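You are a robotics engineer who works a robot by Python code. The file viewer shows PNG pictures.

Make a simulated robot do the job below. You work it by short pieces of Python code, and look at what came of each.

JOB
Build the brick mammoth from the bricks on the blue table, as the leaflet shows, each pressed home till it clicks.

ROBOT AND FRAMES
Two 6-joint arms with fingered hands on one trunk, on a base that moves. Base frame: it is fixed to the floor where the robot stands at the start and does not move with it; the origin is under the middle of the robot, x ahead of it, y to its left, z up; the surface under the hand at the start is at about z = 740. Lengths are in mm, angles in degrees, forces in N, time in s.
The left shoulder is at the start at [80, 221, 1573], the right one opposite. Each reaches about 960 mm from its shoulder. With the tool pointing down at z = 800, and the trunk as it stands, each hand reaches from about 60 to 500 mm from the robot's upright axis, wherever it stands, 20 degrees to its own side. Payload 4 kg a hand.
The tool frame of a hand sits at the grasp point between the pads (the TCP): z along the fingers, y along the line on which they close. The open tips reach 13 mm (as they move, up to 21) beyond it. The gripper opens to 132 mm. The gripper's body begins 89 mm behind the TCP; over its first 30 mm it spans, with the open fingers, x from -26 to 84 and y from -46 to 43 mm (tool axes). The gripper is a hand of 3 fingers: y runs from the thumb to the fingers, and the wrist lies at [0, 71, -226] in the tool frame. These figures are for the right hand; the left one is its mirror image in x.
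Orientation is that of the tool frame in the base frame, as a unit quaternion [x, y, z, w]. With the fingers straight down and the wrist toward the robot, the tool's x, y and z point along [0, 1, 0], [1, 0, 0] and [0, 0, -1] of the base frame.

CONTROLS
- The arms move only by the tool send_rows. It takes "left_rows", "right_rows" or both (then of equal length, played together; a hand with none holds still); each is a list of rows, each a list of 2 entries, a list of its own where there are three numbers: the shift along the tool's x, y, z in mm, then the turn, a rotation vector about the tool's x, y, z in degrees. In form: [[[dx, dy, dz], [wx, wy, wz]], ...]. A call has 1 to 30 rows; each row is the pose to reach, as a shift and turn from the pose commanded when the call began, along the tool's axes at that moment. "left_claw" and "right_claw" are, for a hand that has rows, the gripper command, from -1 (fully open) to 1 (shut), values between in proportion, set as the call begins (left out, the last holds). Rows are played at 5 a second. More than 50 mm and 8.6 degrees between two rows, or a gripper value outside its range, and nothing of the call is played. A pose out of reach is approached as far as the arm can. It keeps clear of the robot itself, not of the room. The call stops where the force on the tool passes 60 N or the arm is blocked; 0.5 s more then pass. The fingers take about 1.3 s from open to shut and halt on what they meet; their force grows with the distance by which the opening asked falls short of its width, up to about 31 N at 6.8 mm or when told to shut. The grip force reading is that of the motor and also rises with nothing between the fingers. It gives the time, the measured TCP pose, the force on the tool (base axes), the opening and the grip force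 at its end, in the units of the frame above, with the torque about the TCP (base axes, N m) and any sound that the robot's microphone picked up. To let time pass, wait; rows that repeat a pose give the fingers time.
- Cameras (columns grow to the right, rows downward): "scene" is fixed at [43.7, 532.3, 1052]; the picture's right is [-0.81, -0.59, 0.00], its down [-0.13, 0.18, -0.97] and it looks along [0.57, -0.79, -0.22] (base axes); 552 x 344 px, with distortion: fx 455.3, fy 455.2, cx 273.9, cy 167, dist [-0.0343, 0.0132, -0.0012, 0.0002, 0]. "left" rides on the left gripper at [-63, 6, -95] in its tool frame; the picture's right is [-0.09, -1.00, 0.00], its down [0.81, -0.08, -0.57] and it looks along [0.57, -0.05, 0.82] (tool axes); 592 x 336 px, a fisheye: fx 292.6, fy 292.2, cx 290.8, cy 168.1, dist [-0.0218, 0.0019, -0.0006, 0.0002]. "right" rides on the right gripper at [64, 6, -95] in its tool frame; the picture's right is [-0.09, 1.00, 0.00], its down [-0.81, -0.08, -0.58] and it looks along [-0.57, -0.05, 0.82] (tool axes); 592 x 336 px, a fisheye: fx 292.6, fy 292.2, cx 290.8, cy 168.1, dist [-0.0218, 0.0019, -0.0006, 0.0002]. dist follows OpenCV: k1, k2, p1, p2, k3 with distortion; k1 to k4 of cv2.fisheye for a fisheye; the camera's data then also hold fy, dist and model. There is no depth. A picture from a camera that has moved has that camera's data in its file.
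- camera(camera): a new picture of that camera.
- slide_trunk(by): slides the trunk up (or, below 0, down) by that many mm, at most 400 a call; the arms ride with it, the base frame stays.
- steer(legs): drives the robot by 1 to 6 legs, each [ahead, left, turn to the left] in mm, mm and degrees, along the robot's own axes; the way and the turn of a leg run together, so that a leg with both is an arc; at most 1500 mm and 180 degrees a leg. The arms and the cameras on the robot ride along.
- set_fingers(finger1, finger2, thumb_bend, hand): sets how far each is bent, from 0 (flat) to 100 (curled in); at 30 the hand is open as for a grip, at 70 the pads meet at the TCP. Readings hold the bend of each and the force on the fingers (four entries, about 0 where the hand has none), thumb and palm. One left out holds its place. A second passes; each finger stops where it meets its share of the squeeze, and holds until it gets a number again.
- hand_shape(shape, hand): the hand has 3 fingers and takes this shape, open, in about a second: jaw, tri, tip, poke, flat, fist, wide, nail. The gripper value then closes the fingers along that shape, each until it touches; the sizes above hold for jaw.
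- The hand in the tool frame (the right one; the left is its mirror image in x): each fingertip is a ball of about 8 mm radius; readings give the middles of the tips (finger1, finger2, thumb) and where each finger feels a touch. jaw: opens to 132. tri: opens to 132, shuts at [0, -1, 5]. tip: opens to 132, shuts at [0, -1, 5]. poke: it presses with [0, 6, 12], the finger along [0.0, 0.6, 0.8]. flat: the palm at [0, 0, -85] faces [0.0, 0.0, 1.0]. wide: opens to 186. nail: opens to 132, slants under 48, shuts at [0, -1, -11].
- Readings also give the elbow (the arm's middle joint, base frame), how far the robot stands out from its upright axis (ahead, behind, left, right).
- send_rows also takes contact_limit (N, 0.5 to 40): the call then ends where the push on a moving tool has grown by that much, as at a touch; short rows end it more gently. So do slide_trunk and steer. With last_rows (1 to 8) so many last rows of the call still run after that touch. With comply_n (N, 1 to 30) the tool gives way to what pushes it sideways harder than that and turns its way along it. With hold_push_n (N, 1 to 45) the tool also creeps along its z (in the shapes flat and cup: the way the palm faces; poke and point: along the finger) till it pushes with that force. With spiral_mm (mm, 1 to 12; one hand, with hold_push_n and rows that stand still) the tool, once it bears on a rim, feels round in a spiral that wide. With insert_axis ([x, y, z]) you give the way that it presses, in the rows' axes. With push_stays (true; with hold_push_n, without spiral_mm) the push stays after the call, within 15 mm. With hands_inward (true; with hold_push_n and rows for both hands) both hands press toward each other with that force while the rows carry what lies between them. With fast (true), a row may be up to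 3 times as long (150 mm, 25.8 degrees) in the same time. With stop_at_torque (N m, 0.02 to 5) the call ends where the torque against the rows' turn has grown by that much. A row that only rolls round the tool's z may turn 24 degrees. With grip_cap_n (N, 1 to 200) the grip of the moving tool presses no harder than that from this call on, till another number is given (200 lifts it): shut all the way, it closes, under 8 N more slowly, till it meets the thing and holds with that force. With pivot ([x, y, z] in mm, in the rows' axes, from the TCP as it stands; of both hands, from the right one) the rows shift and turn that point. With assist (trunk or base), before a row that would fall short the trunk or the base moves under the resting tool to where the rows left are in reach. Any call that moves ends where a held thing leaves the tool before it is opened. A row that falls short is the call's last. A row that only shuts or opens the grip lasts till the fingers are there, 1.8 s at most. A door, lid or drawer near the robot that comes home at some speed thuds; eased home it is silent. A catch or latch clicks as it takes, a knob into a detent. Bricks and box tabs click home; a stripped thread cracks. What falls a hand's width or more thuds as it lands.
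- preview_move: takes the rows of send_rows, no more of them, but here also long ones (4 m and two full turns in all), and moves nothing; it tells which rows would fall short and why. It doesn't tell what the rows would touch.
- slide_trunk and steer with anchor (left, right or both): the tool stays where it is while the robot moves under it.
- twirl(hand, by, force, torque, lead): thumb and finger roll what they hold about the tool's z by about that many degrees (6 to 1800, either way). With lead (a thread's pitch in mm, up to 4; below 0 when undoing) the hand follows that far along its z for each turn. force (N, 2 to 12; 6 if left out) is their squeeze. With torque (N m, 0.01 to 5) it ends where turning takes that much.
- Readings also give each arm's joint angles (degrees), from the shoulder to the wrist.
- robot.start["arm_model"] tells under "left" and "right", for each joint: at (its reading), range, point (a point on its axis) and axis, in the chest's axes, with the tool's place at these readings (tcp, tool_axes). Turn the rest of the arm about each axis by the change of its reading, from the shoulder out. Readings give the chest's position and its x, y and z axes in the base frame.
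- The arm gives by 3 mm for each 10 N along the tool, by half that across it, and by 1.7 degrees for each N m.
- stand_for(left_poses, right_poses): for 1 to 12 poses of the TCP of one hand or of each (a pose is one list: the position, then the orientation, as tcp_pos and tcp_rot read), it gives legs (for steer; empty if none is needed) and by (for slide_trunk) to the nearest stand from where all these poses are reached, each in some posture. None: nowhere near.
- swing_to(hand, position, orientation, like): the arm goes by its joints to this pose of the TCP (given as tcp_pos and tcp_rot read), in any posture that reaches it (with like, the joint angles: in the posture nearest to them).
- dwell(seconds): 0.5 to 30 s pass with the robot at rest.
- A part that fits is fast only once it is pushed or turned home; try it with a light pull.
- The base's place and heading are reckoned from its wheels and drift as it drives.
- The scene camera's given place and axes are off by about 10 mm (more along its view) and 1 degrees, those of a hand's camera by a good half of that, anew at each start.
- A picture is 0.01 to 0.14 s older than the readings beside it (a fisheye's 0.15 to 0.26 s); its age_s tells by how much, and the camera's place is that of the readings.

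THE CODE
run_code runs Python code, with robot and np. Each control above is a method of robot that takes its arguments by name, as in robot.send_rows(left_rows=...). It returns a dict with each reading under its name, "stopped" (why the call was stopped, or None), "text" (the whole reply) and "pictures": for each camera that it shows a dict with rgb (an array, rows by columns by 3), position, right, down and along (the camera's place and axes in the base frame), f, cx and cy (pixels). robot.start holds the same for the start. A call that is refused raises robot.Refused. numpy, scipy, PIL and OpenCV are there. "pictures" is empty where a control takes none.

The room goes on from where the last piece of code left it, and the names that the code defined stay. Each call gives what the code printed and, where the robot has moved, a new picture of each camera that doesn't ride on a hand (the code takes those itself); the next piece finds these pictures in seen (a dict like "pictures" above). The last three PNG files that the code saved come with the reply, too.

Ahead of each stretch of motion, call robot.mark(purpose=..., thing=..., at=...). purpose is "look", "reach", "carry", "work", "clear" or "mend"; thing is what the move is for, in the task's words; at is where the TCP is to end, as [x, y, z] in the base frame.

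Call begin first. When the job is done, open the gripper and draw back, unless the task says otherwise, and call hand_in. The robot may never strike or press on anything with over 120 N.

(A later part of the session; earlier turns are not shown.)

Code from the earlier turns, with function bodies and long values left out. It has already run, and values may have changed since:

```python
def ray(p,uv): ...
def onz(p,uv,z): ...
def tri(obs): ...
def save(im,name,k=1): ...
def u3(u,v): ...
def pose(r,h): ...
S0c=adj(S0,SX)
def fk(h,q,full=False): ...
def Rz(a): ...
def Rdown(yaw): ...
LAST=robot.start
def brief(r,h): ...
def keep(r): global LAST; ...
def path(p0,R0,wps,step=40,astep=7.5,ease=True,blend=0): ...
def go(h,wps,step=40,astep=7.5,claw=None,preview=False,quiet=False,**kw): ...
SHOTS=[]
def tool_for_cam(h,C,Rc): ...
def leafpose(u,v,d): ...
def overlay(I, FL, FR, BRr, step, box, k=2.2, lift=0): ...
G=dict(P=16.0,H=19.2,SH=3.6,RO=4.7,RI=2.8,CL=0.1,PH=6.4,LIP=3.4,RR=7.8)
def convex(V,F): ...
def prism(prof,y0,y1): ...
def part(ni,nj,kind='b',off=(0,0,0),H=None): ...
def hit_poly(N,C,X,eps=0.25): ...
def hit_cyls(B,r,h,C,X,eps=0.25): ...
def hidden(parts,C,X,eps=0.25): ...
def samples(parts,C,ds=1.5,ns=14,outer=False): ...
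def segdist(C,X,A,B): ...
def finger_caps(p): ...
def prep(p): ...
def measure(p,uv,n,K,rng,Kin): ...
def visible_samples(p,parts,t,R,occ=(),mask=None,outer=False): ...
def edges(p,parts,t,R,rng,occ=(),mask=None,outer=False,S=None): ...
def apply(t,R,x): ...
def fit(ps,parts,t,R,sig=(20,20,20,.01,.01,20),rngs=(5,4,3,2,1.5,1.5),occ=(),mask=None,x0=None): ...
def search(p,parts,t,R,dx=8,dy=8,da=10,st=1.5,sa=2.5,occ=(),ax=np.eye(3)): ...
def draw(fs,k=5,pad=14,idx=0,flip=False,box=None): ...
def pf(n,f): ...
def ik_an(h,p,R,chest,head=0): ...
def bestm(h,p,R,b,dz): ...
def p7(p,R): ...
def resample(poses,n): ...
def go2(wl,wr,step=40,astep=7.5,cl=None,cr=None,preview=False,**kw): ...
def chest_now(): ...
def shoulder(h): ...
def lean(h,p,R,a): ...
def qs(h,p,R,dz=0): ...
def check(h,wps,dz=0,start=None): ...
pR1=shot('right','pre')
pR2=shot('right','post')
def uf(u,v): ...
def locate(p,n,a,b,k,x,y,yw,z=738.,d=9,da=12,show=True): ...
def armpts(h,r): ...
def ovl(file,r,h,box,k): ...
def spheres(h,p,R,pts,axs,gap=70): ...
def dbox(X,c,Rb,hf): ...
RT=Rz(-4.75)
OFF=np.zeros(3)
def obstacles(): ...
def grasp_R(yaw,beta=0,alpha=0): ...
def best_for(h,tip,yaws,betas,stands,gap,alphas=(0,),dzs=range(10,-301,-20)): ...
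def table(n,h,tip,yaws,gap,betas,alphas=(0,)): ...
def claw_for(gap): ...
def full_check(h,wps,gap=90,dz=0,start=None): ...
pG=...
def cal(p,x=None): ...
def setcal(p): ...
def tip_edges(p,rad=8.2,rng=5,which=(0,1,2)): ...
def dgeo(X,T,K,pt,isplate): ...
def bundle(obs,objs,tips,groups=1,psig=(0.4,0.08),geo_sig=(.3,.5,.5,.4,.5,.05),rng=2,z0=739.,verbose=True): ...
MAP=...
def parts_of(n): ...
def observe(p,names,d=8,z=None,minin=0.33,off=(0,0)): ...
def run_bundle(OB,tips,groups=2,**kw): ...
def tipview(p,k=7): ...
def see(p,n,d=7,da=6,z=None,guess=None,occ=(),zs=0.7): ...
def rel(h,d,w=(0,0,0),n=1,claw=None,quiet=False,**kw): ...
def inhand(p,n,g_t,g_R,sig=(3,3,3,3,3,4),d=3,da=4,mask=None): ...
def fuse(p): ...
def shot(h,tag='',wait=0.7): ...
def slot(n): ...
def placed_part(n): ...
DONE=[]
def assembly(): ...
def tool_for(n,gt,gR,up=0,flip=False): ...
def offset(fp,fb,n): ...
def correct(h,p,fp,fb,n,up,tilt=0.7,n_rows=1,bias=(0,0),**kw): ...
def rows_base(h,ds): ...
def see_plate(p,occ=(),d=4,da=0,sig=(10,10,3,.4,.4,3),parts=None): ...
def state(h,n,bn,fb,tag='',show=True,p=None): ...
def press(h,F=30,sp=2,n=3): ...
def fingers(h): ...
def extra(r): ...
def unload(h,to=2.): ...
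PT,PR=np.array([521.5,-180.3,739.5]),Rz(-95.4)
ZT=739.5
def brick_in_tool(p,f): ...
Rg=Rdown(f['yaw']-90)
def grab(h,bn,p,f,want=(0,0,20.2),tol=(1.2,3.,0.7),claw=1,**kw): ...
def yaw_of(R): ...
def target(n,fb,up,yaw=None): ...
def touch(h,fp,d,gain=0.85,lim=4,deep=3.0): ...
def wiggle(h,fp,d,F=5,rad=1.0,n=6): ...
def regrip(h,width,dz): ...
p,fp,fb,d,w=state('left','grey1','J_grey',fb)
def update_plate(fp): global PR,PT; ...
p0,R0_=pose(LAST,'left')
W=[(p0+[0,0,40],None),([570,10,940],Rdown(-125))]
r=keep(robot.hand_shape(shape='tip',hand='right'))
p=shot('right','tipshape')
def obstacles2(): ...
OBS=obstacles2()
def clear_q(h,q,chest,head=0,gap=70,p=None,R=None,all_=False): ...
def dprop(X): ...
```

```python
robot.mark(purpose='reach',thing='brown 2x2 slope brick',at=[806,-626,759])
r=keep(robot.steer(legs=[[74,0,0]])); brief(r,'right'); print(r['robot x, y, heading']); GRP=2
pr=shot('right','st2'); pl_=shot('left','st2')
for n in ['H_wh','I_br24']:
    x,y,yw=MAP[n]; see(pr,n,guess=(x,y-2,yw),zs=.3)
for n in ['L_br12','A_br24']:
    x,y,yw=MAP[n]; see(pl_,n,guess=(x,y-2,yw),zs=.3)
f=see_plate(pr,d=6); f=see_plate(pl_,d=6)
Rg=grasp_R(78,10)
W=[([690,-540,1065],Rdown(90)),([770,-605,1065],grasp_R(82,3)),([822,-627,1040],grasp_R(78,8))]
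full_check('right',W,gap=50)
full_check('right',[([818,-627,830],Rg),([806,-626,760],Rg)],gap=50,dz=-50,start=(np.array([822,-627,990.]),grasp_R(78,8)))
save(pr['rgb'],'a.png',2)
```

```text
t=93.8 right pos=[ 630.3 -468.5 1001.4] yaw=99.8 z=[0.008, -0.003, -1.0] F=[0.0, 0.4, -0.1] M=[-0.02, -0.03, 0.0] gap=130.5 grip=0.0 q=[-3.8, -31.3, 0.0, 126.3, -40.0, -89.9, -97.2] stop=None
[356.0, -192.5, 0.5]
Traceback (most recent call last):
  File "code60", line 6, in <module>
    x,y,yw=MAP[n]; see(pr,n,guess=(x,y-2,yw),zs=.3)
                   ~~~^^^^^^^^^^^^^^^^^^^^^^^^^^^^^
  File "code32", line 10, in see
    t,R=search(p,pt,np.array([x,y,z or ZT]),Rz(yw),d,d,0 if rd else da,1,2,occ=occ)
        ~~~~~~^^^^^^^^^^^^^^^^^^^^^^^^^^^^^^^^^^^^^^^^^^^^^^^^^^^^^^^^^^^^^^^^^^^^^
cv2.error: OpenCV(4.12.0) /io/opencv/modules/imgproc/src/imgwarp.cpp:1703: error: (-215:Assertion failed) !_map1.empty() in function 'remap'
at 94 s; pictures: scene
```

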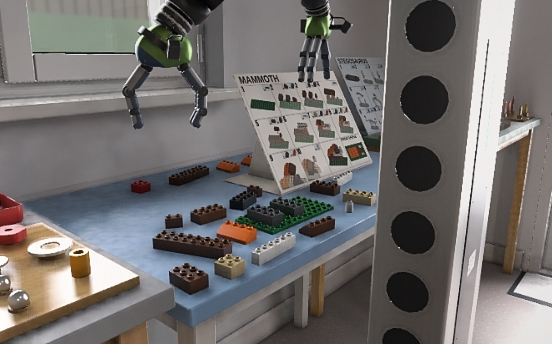

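```python
for n in ['L_br12','A_br24','K_br28']:
    x,y,yw=MAP[n]; see(pl_,n,guess=(x,y-2,yw),zs=.3)
Rg=grasp_R(78,10)
W=[([690,-540,1065],Rdown(90)),([770,-605,1065],grasp_R(82,3)),([822,-627,1040],grasp_R(78,8))]
full_check('right',W,gap=50)
full_check('right',[([818,-627,830],Rg),([806,-626,760],Rg)],gap=50,dz=-50,start=(np.array([822,-627,990.]),grasp_R(78,8)))
go('right',W,preview=True)
save(pr['rgb'],'a.png',2)
```

```text
L_br12: t=[651.87  -5.62 739.48] yaw=-38.37 dx=[-0.42  0.66 -0.02 -0.    0.01  0.78] sd=[0.21 0.21 0.3  0.2  0.2  1.19] med=0.18 inl=0.75 n=132
A_br24: t=[627.6  -73.11 739.52] yaw=-9.16 dx=[-0.53  0.42  0.02  0.    0.01 -0.08] sd=[0.13 0.2  0.29 0.19 0.19 0.33] med=0.13 inl=0.69 n=334
K_br28: t=[ 871.2  -260.17  739.49] yaw=-81.19 dx=[ 1.38 -0.85 -0.01 -0.06 -0.   -0.27] sd=[0.37 0.47 0.29 0.18 0.2  0.31] med=0.21 inl=0.49 n=537
right 20/66le 19/60le 19/52le 16/49le 15/46le 14/48le 13/58le 13/72le 13/64wa | last q [  20.   13.    0.   91.  -42. -102. -110.]
right 15/64wa 20/46le 24/25le 30/31le 35/43le 40/28le 31/22pr | last q [ 20.  24.   0.  34. -45. -68. -80.]
9 every row is in reach
right fingertips at the last pose, as now bent (base frame): [[827.0, -553.0, 1035.0], [850.0, -559.0, 1032.0], [808.0, -701.0, 1035.0]]
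at 94 s; pictures: scene, a.png
```

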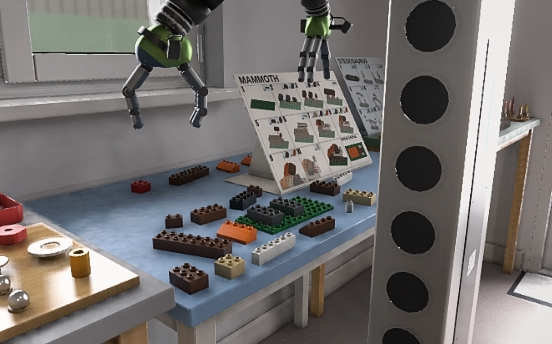

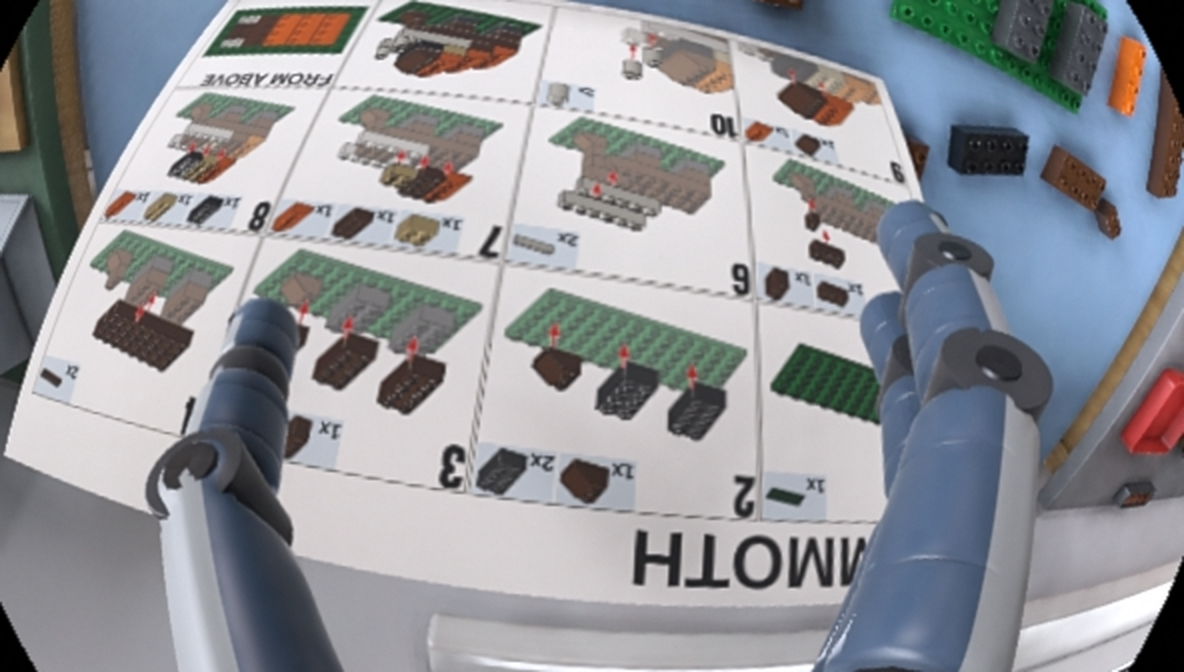

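```python
OFF=np.array([-2,-1,0.]); OBS=obstacles2()
W=[([690,-540,1065],Rdown(90)),([770,-605,1065],grasp_R(82,3)),([830,-628,1035],grasp_R(78,8))]
go('right',W,claw=claw_for(48)); fingers('right')
r=keep(robot.slide_trunk(by=-50)); brief(r,'right')
W=[([830,-628,900],Rg),([818,-628,825],Rg)]
full_check('right',W,gap=50)
go('right',W,step=30)
p=shot('right','hov_sl22'); f=see(p,'sl22',d=6)
save(draw(f,3,box=(0,0,592,336)),'a.png');save(draw(f,8),'b.png')
```

```text
t=96.2 right pos=[ 832.7 -628.  1035.5] yaw=78.1 z=[-0.137, 0.028, -0.99] F=[-1.6, 0.4, -0.6] M=[-0.03, 0.01, 0.0] gap=47.3 grip=0.0 q=[19.5, 13.4, 0.0, 89.9, -41.6, -101.3, -109.6] stop=None
   tips [[12.2, 31.4, 4.2], [-12.1, 31.9, 5.1], [-0.5, -32.9, 3.9]] bend [56.0, 56.0, 56.0] ff [0.0, 0.0, 0.1, 0.0, 0.0, 0.0] touch None
t=97.6 right pos=[ 832.4 -628.1  985.6] yaw=78.3 z=[-0.136, 0.028, -0.99] F=[0.0, 0.4, -0.3] M=[-0.01, 0.02, 0.02] gap=47.3 grip=0.1 q=[19.5, 13.3, 0.0, 89.8, -41.6, -101.1, -109.5] stop=None
right 15/52wa 19/51wa 22/43le 27/34le 31/41le 34/45le | last q [ 20.  17.   0.  58. -42. -81. -92.]
t=100.4 right pos=[ 817.9 -627.3  822.9] yaw=77.7 z=[-0.169, 0.036, -0.985] F=[0.1, 0.1, -0.1] M=[-0.01, 0.01, 0.01] gap=47.3 grip=0.1 q=[20.0, 15.9, 0.0, 58.5, -41.6, -81.0, -91.8] stop=None
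sl22: t=[ 811.48 -626.29  739.5 ] yaw=-13.36 dx=[ 0.24 -0.4  -0.   -0.01 -0.01 -1.09] sd=[0.17 0.16 0.62 0.2  0.19 0.74] med=0.26 inl=0.40 n=180
at 100 s; pictures: scene, a.png, b.png
```

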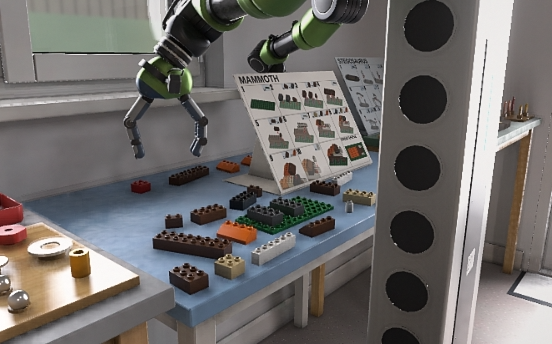

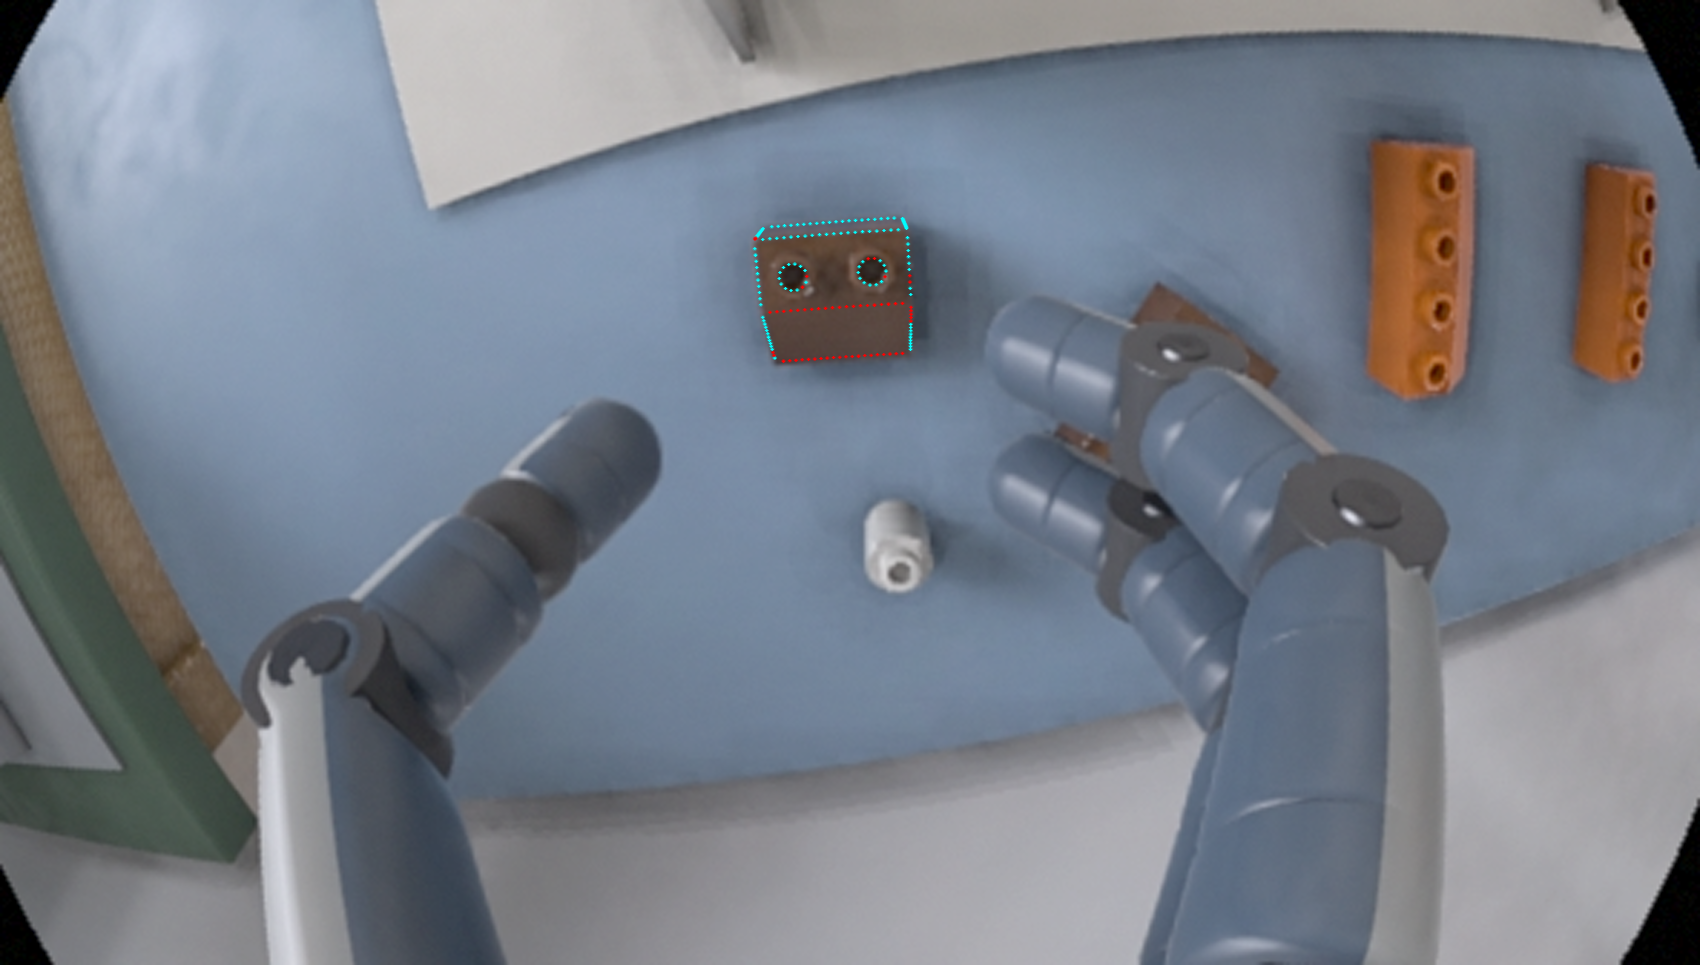

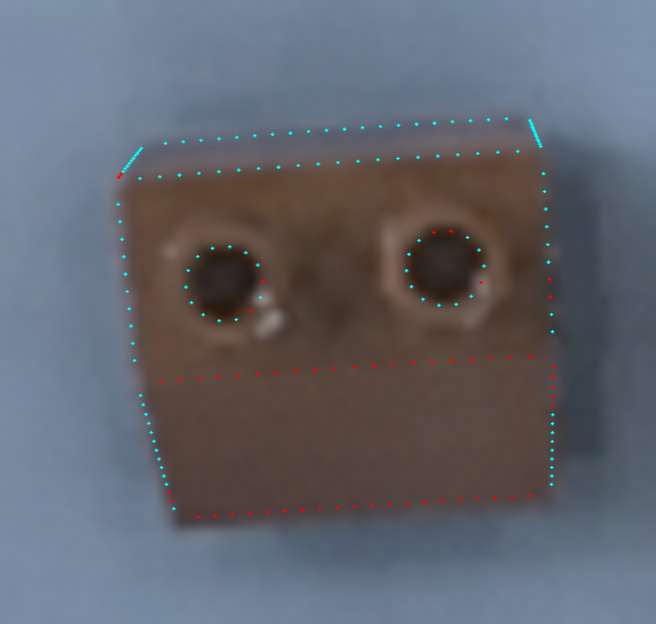

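```python
G['LIP']=5.0
print('ribs',onz(p,[np.array([748,60])/2.872,np.array([1608,10])/2.872],743),'foot corner',onz(p,np.array([432,208])/2.872,742))
for n in ['N_or','M_or','P_rd']:
    g=see(p,n,d=5,zs=.3); MAP[n]=(*g['t'][:2],g['yaw'])
f=see(p,'sl22',d=4); MAP['sl22']=(*f['t'][:2],f['yaw'])
def grasp_pose(f,yaw_off,pt,beta=0,alpha=0):
    """tool pose whose ball-midpoint (0,0,5) lies at pt of the brick"""
    R=grasp_R(f['yaw']+yaw_off,beta,alpha); t=np.array([*f['t'][:2],ZT]); T=t+Rz(f['yaw'])@np.array(pt,float)-5*R[:,2]
    return T,R,R.T@(t-T)
for be in (5,7,9):
    T,Rg,want=grasp_pose(f,90,(-5,0,16.3),be); c,hd=chest_now(); q=qs('right',T,Rg); print(be,clear_q('right',q,c,hd,48,all_=True))
T,Rg,want=grasp_pose(f,90,(-5,0,16.3),7); print(T,want)
```

```text
ribs [[ 755.37 -628.37  743.  ]
 [ 776.89 -375.06  743.  ]] foot corner [ 758.54 -712.64  742.  ]
N_or: t=[ 841.14 -473.26  739.56] yaw=-99.30 dx=[-0.11 -0.72  0.06  0.06 -0.04  0.39] sd=[0.17 0.24 0.28 0.19 0.19 0.42] med=0.32 inl=0.44 n=319
M_or: t=[ 857.51 -385.19  739.49] yaw=-98.83 dx=[-0.09  0.42 -0.01  0.01 -0.01  0.6 ] sd=[0.21 0.41 0.28 0.2  0.19 0.64] med=0.19 inl=0.64 n=242
P_rd: t=[ 875.02 -630.84  739.51] yaw=0.00 dx=[-0.62  0.43  0.01 -0.   -0.01 -0.  ] sd=[0.3  0.18 0.3  0.2  0.2  0.01] med=0.31 inl=0.67 n=84
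sl22: t=[ 811.54 -626.29  739.6 ] yaw=-13.37 dx=[ 0.3  -0.4   0.1  -0.02 -0.03 -1.1 ] sd=[0.17 0.15 0.61 0.2  0.19 0.69] med=0.27 inl=0.43 n=180
5 {'leaflet': (7, 21), 'sill': (41, 16), 'foot': (30, 0), 'prop': (14, 13)}
7 {'leaflet': (13, 22), 'sill': (34, 16), 'foot': (30, 0), 'prop': (18, 13)}
9 {'leaflet': (20, 22), 'sill': (27, 16), 'foot': (31, 0), 'prop': (23, 13)}
[ 807.27 -625.27  760.76] [-6.95 -0.   20.57]
at 100 s; pictures: none, as the robot has not moved
```

```python
T,Rg,want=grasp_pose(f,90,(-5,0,16.3),8)
go('right',[(T,Rg)],step=22)
p=shot('right','pre_sl22'); f2=see(p,'sl22',d=3,da=2,zs=2); gt,gR=brick_in_tool(p,f2); print(want)
save(draw(f2,5,box=(150,40,450,260)),'a.png')
```

```text
t=101.7 right pos=[ 808.9 -625.1  759.2] yaw=76.8 z=[-0.137, 0.032, -0.99] F=[0.4, -0.1, 0.0] M=[-0.01, -0.05, 0.0] gap=47.3 grip=0.1 q=[20.2, 20.0, 0.0, 40.7, -43.8, -69.8, -80.4] stop=None
sl22: t=[ 812.29 -626.55  738.32] yaw=-13.25 dx=[ 0.75 -0.26 -1.18 -0.03 -0.05  0.12] sd=[0.18 0.13 0.48 0.19 0.19 0.52] med=0.27 inl=0.45 n=180
brick in tool [-5.76 -0.95 20.72]
[-7.22  0.   20.45]
at 102 s; pictures: scene, a.png
```

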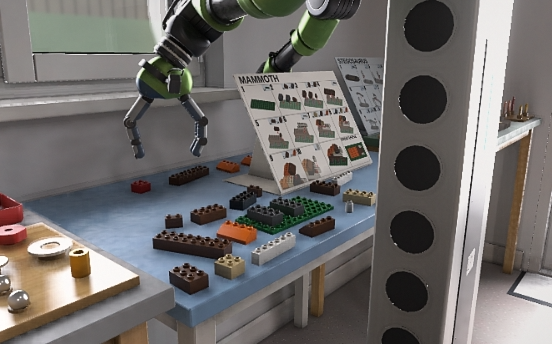

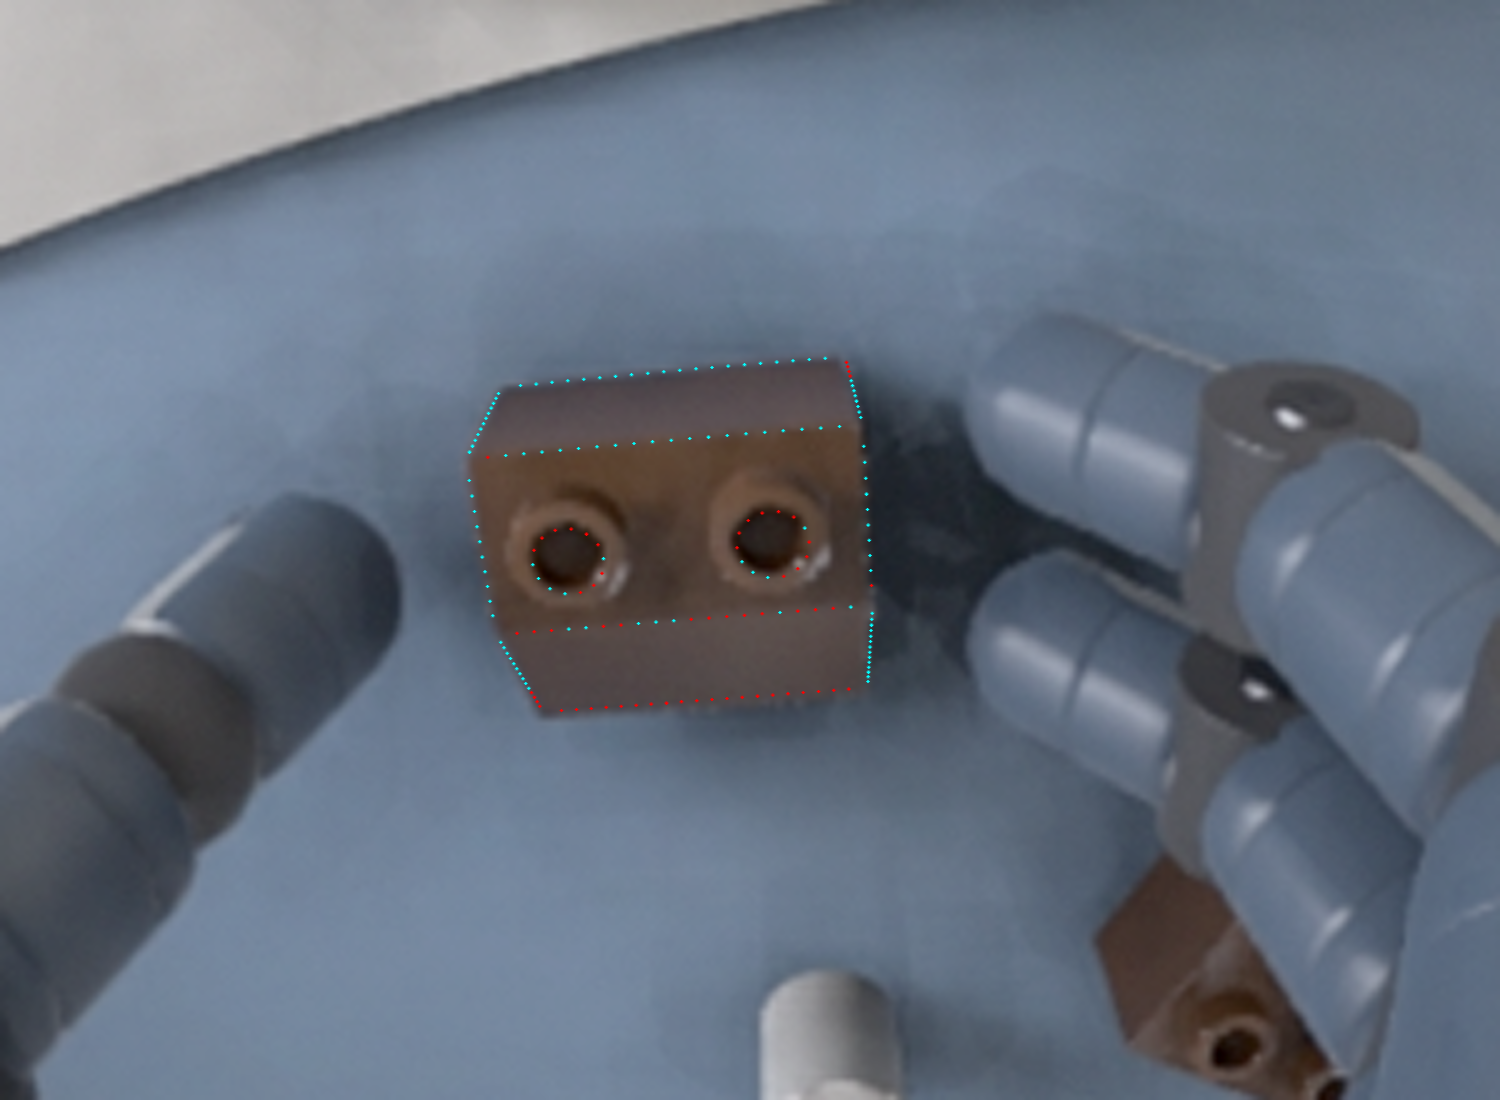

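```python
G['LIP']=6.2
fb=grab('right','sl22',p,f2,want=want,tol=(1.0,3,0.8))
save(draw(fb,5,box=(150,40,450,260)),'a.png')
```

```text
brick in tool [-5.76 -0.95 20.72]
t=102.2 right pos=[ 805.9 -625.2  760.5] yaw=76.8 z=[-0.137, 0.032, -0.99] F=[-0.2, 0.6, -0.3] M=[-0.01, 0.01, 0.02] gap=47.3 grip=0.1 q=[20.4, 19.4, 0.0, 41.7, -43.7, -70.0, -80.9] stop=None
t=104.1 right pos=[ 806.7 -625.6  760. ] yaw=76.8 z=[-0.137, 0.032, -0.99] F=[0.2, 0.1, 2.3] M=[0.02, 0.0, 0.01] gap=25.7 grip=21.8 q=[20.4, 19.3, 0.0, 41.9, -43.7, -70.0, -80.9] stop=None
   tips [[11.7, 13.0, 2.6], [-11.5, 24.8, 5.1], [-1.0, -16.0, 1.6]] bend [68.0, 60.0, 63.0] ff [9.8, 16.6, 0.1, 0.0, 18.2, 0.0] touch [[6.4, 12.4, 2.1], [-10.8, 20.4, 4.0], [-1.1, -11.2, 1.9]]
in hand sl22: t=[-4.65  2.32 21.45] tilt=[0.57 0.13] yaw=-15.53 sd=[1.29 2.06 2.32 2.52 1.37 1.74] med=0.17 inl=0.27 n=80
at 104 s; pictures: scene, a.png
```

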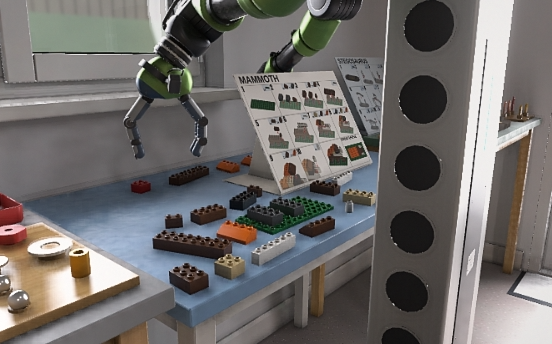

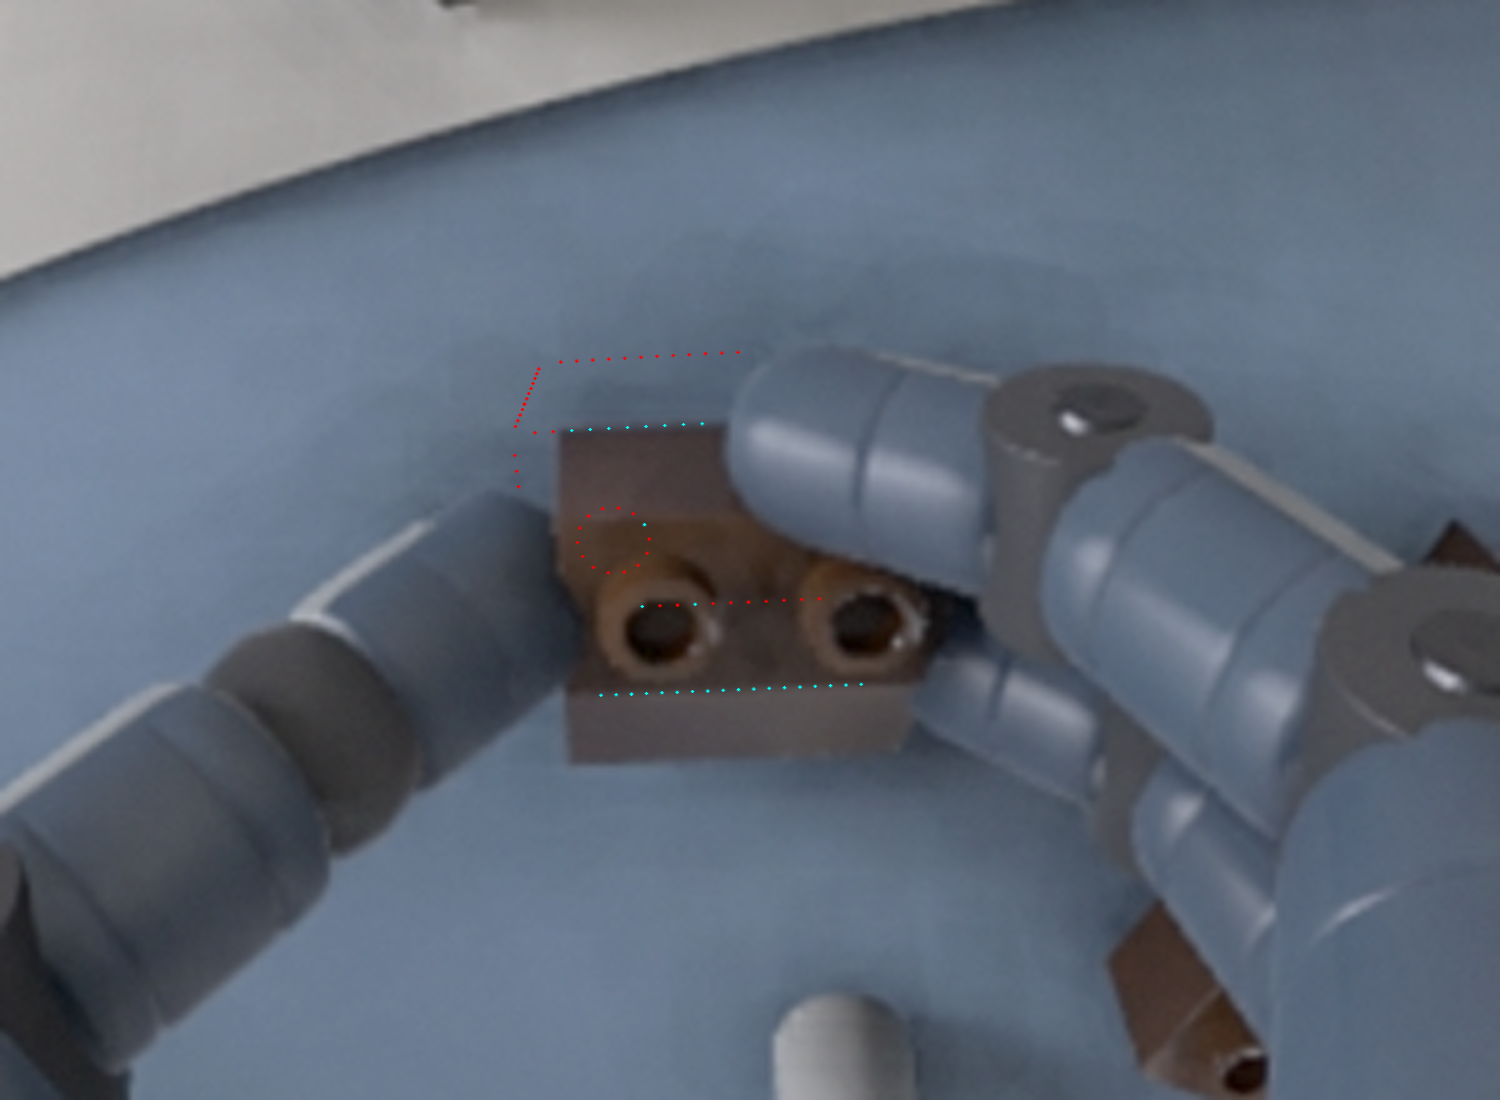

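```python
p=SHOTS[-1]; tp,R=p['tcp']
def finger_caps(p):
    caps=[]; tp,R=p['tcp']
    for k,t in enumerate(p['tips']):
        sg=1 if k<2 else -1; y=t[1]*sg; u=np.clip((75-y)/67,0,1.3)
        j2=np.array([t[0],t[1]+sg*(2+15*u),t[2]-21+6*u]); j1=np.array([t[0],sg*(62-22*u),-48.]); b=np.array([t[0],sg*27,-92.])
        caps+=[(tp+R@t,tp+R@j2,9.3),(tp+R@j2,tp+R@j1,12),(tp+R@j1,tp+R@b,13)]
    return caps
fb=inhand(p,'sl22',np.array([-13,3,19.]),R.T@Rz(-12),d=4.5,da=9,sig=(4,4,4,5,5,6)); print(fb['t'])
save(draw(fb,5,box=(150,40,450,260)),'a.png')
tb=(tp+p['tips']@R.T-fb['t'])@fb['R']; print('tips in brick',tb)
```

```text
in hand sl22: t=[-9.87  2.81 17.03] tilt=[3.45 4.79] yaw=-19.67 sd=[0.4  0.31 0.76 0.69 0.53 0.47] med=0.20 inl=0.61 n=117
[ 814.72 -624.59  742.15]
tips in brick [[-20.86   6.24  17.42]
 [  0.44  20.95  13.76]
 [ -4.94 -20.98  14.37]]
at 104 s; pictures: a.png
```

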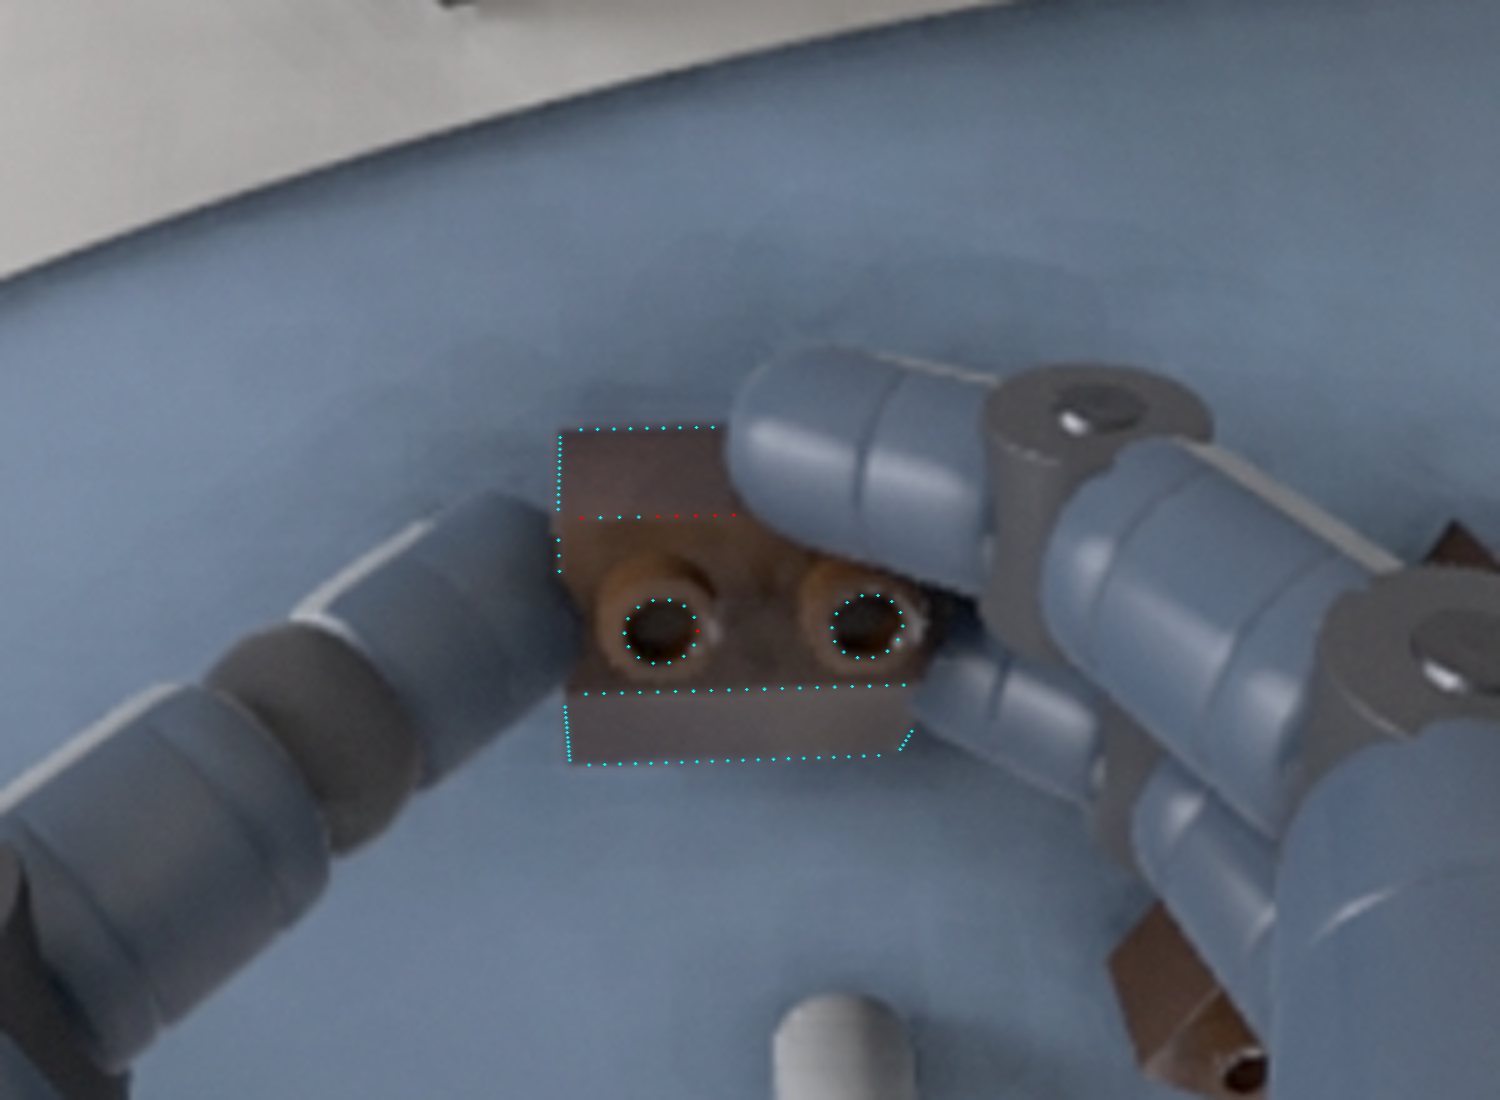

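```python
robot.mark(purpose='carry',thing='brown 2x2 slope brick',at=(PT+PR@slot('sl22')+[0,0,18]).tolist())
p0,R0_=pose(LAST,'right')
W=[(p0+[8,0,40],None),([828,-627,880],None),([834,-622,990],None)]
full_check('right',W,gap=30)
go('right',W,step=35)
r=keep(robot.slide_trunk(by=62)); brief(r,'right'); fingers('right')
p=shot('right','lift_sl22'); fb=inhand(p,'sl22',fb['gt'],fb['gR'],d=1.5,da=3,sig=(4,4,4,5,5,6))
save(draw(fb,5,box=(150,40,450,260)),'a.png')
PT=PT+[-2,-1,0]
T,R=target('sl22',fb,10); print(R[:,2])
def relaxed(h,wps,need=6,dz=0,start=None,step=40,astep=7.0):
    """the path, leaning outward where the wrist would meet its limit"""
    poses=path(*(start or pose(LAST,h)),wps,step,astep); a=[]
    for p_,R_ in poses:
        for l in range(0,50,2):
            q=qs(h,p_,lean(h,p_,R_,l),dz)
            if q is not None and 115+q[5]>=need: break
        a.append(l if l<48 else 0)
    a=np.array(a,float); n=len(a); b=np.array([max(a[j]-3.5*abs(i-j) for j in range(n)) for i in range(n)]); b=np.minimum(b,4.*(n-1-np.arange(n)))
    print('lean',b.astype(int).tolist()); return [(p_,lean(h,p_,R_,l)) for (p_,R_),l in zip(poses,b)]
W=relaxed('right',[([745,-540,1062],Rdown(78)),([610,-400,990],Rdown(62)),([535,-280,850],Rdown(25)),(T+[0,0,25],R),(T,R)])
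full_check('right',W,gap=30)
```

```text
right 41/25le 35/42le 29/35le 24/34le 19/53le 14/51wa 12/49wa | last q [  19.   14.    0.   89.  -42. -103. -108.]
t=106.4 right pos=[ 833.3 -622.9  993.3] yaw=76.8 z=[-0.137, 0.032, -0.99] F=[0.7, -0.4, 0.5] M=[-0.03, 0.0, 0.02] gap=24.8 grip=31.2 q=[18.9, 13.6, 0.0, 90.9, -41.8, -103.4, -108.8] stop=None
t=107.9 right pos=[ 834.2 -622.8 1054. ] yaw=76.8 z=[-0.139, 0.032, -0.99] F=[-0.2, -0.2, -0.4] M=[0.02, 0.01, -0.01] gap=24.1 grip=30.9 q=[18.9, 13.6, 0.0, 90.8, -41.8, -103.5, -108.9] stop=None
   tips [[11.7, 12.3, 3.5], [-12.1, 23.6, 4.6], [-1.0, -16.0, 1.6]] bend [69.0, 60.0, 64.0] ff [9.2, 22.8, 0.0, 0.0, 26.2, 0.0] touch [[5.6, 11.9, 2.6], [-10.7, 19.3, 4.7], [-1.7, -11.6, 1.4]]
in hand sl22: t=[-9.84  2.57 17.42] tilt=[3.79 3.79] yaw=-20.29 sd=[0.38 0.31 0.75 0.71 0.48 0.47] med=0.26 inl=0.70 n=110
target [ 510.44 -237.48  773.89] 1.3
[ 0.08  0.09 -0.99]
lean [0, 0, 0, 0, 1, 5, 8, 12, 14, 16, 16, 14, 12, 8, 5, 1, 0, 0, 0, 0]
right 11/69wa 10/65le 9/48le 8/38le 7/24le 7/27le 7/43le 6/60le 6/73le 7/76le 7/76le 7/75le 8/74le 8/73le 10/72le 14/72le 21/73le 30/72le 33/64fo | last q [-50. -17.   0.  75.  29. -81.  36.]
at 108 s; pictures: scene, a.png
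```

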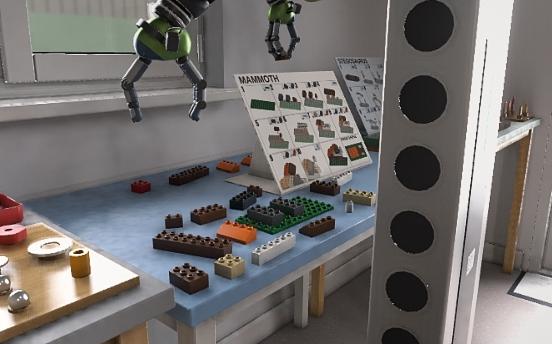

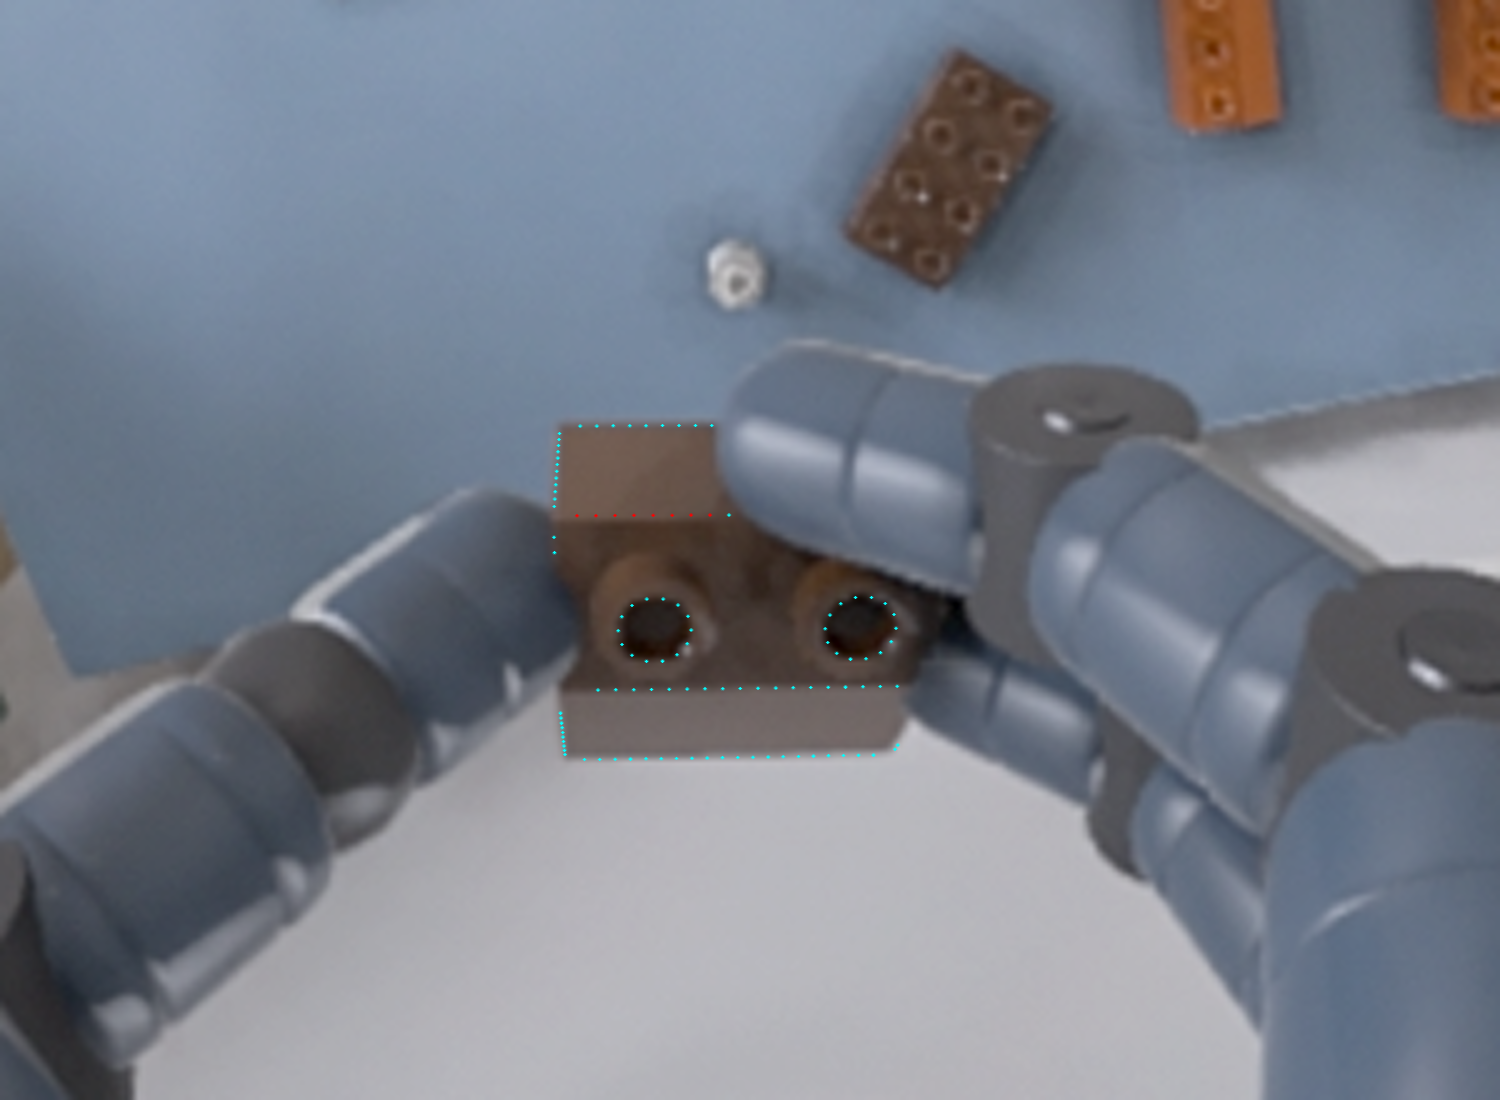

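```python
W=relaxed('right',[([760,-555,1066],Rdown(78)),([675,-480,1050],Rdown(72)),([595,-380,965],Rdown(58)),([535,-280,850],Rdown(25)),(T+[0,0,25],R),(T,R)])
full_check('right',W,gap=30); r=go('right',W,preview=True)
if 'every row' in r['text']:
    go('right',W)
    p,fp,fb,d,w=state('right','sl22','sl22',fb)
```

```text
lean [0, 0, 0, 0, 3, 6, 10, 12, 14, 16, 14, 14, 10, 8, 4, 1, 0, 0, 0, 0]
right 11/68wa 10/69le 10/54le 7/42le 7/38le 7/44le 7/51le 6/59le 6/67le 7/75le 6/77le 7/76le 6/75le 7/74le 8/73le 9/72le 14/72le 21/73le 30/72le 33/64fo | last q [-50. -17.   0.  75.  29. -81.  36.]
20 every row is in reach
right fingertips at the last pose, as now bent (base frame): [[522.0, -224.0, 774.0], [535.0, -247.0, 771.0], [495.0, -237.0, 771.0]]
t=113.1 right pos=[ 510.5 -236.   773.6] yaw=1.1 z=[0.081, 0.1, -0.992] F=[-0.3, 0.4, 0.1] M=[-0.01, 0.0, 0.0] gap=23.0 grip=31.1 q=[-50.9, -16.7, 0.0, 74.9, 29.7, -80.6, 36.9] stop=None
in hand sl22: t=[-10.3    2.    17.26] tilt=[-2.25  1.  ] yaw=-97.69 sd=[0.19 0.5  0.75 0.48 0.67 0.53] med=0.23 inl=0.56 n=112
plate: t=[ 522.83 -180.64  739.07] yaw=-95.76 dx=[ 0.16 -0.35 -0.43  0.18  0.14 -0.01] sd=[0.06 0.08 0.19 0.14 0.17 0.09] med=0.27 inl=0.60 n=508
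offset i,j,up [ 0.76 -1.84 10.15] turn [ 2.51 -0.89 -1.91]
at 113 s; pictures: scene, a.png
```

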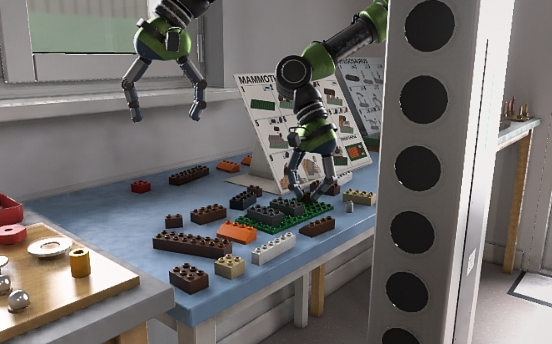

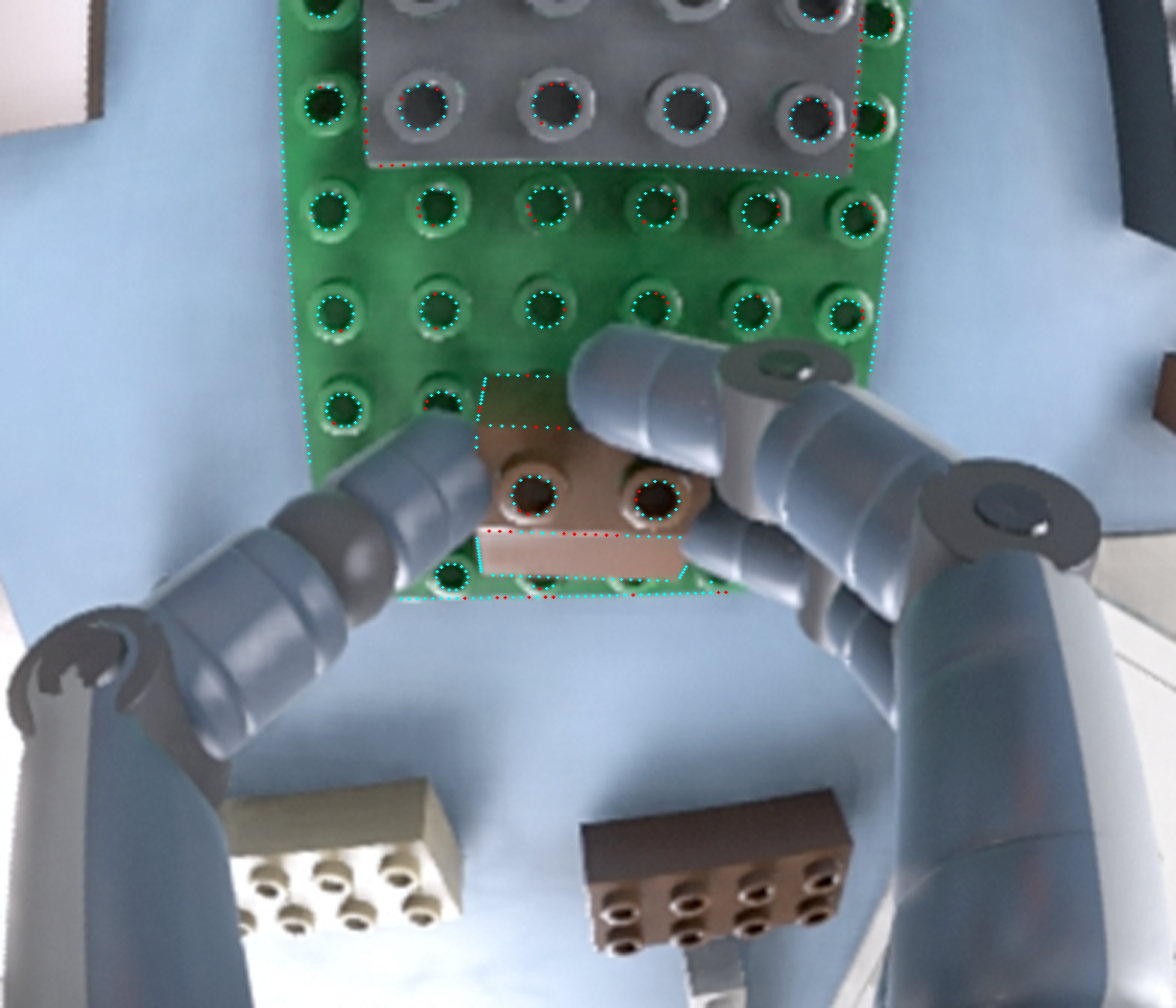

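```python
update_plate(fp)
correct('right',p,fp,fb,'sl22',5.2,tilt=1.0,n_rows=2)
p,fp,fb,d,w=state('right','sl22','sl22',fb,show=False)
robot.mark(purpose='work',thing='brown 2x2 slope brick',at=(T-[0,0,10]).tolist())
if np.hypot(*d[:2])<2 and abs(w[2])<1.5:
    wiggle('right',fp,d,F=4,rad=1.3,n=6)
    p,fp,fb,d,w=state('right','sl22','sl22',fb)
```

```text
offset i,j,up [ 0.76 -1.84 10.15] turn [ 2.51 -0.89 -1.91]
t=113.9 right pos=[ 513.9 -235.5  769.1] yaw=3.0 z=[0.034, 0.114, -0.993] F=[-0.2, -0.5, 0.6] M=[0.02, -0.01, -0.02] gap=23.5 grip=31.3 q=[-47.7, -14.9, 0.0, 72.1, 29.6, -83.4, 32.0] stop=None
in hand sl22: t=[-10.1    2.31  16.79] tilt=[-0.26  0.55] yaw=-95.51 sd=[0.19 0.45 0.71 0.48 0.68 0.49] med=0.28 inl=0.59 n=112
plate: t=[ 522.6  -179.78  739.99] yaw=-95.44 dx=[-0.22  0.06  0.49  0.23  0.6   0.32] sd=[0.06 0.07 0.18 0.13 0.16 0.09] med=0.29 inl=0.58 n=520
offset i,j,up [0.63 0.85 5.51] turn [ 0.94 -0.69 -0.08]
t=116.0 right pos=[ 512.8 -236.1  767.9] yaw=3.0 z=[0.038, 0.113, -0.993] F=[-0.1, -1.7, 3.1] M=[-0.04, -0.01, -0.03] gap=24.1 grip=31.5 q=[-48.1, -14.6, 0.0, 71.5, 29.7, -83.0, 32.3] stop=None
in hand sl22: t=[-10.76   2.52  16.71] tilt=[-0.23  1.74] yaw=-95.96 sd=[0.19 0.46 0.7  0.47 0.66 0.48] med=0.24 inl=0.59 n=114
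plate: t=[ 523.17 -180.8   739.88] yaw=-95.59 dx=[-0.45 -0.16  0.38  0.2   0.17  0.17] sd=[0.06 0.07 0.16 0.12 0.15 0.08] med=0.28 inl=0.58 n=536
offset i,j,up [0.22 0.03 3.57] turn [ 0.59 -1.89 -0.37]
at 116 s; pictures: scene, a.png
```

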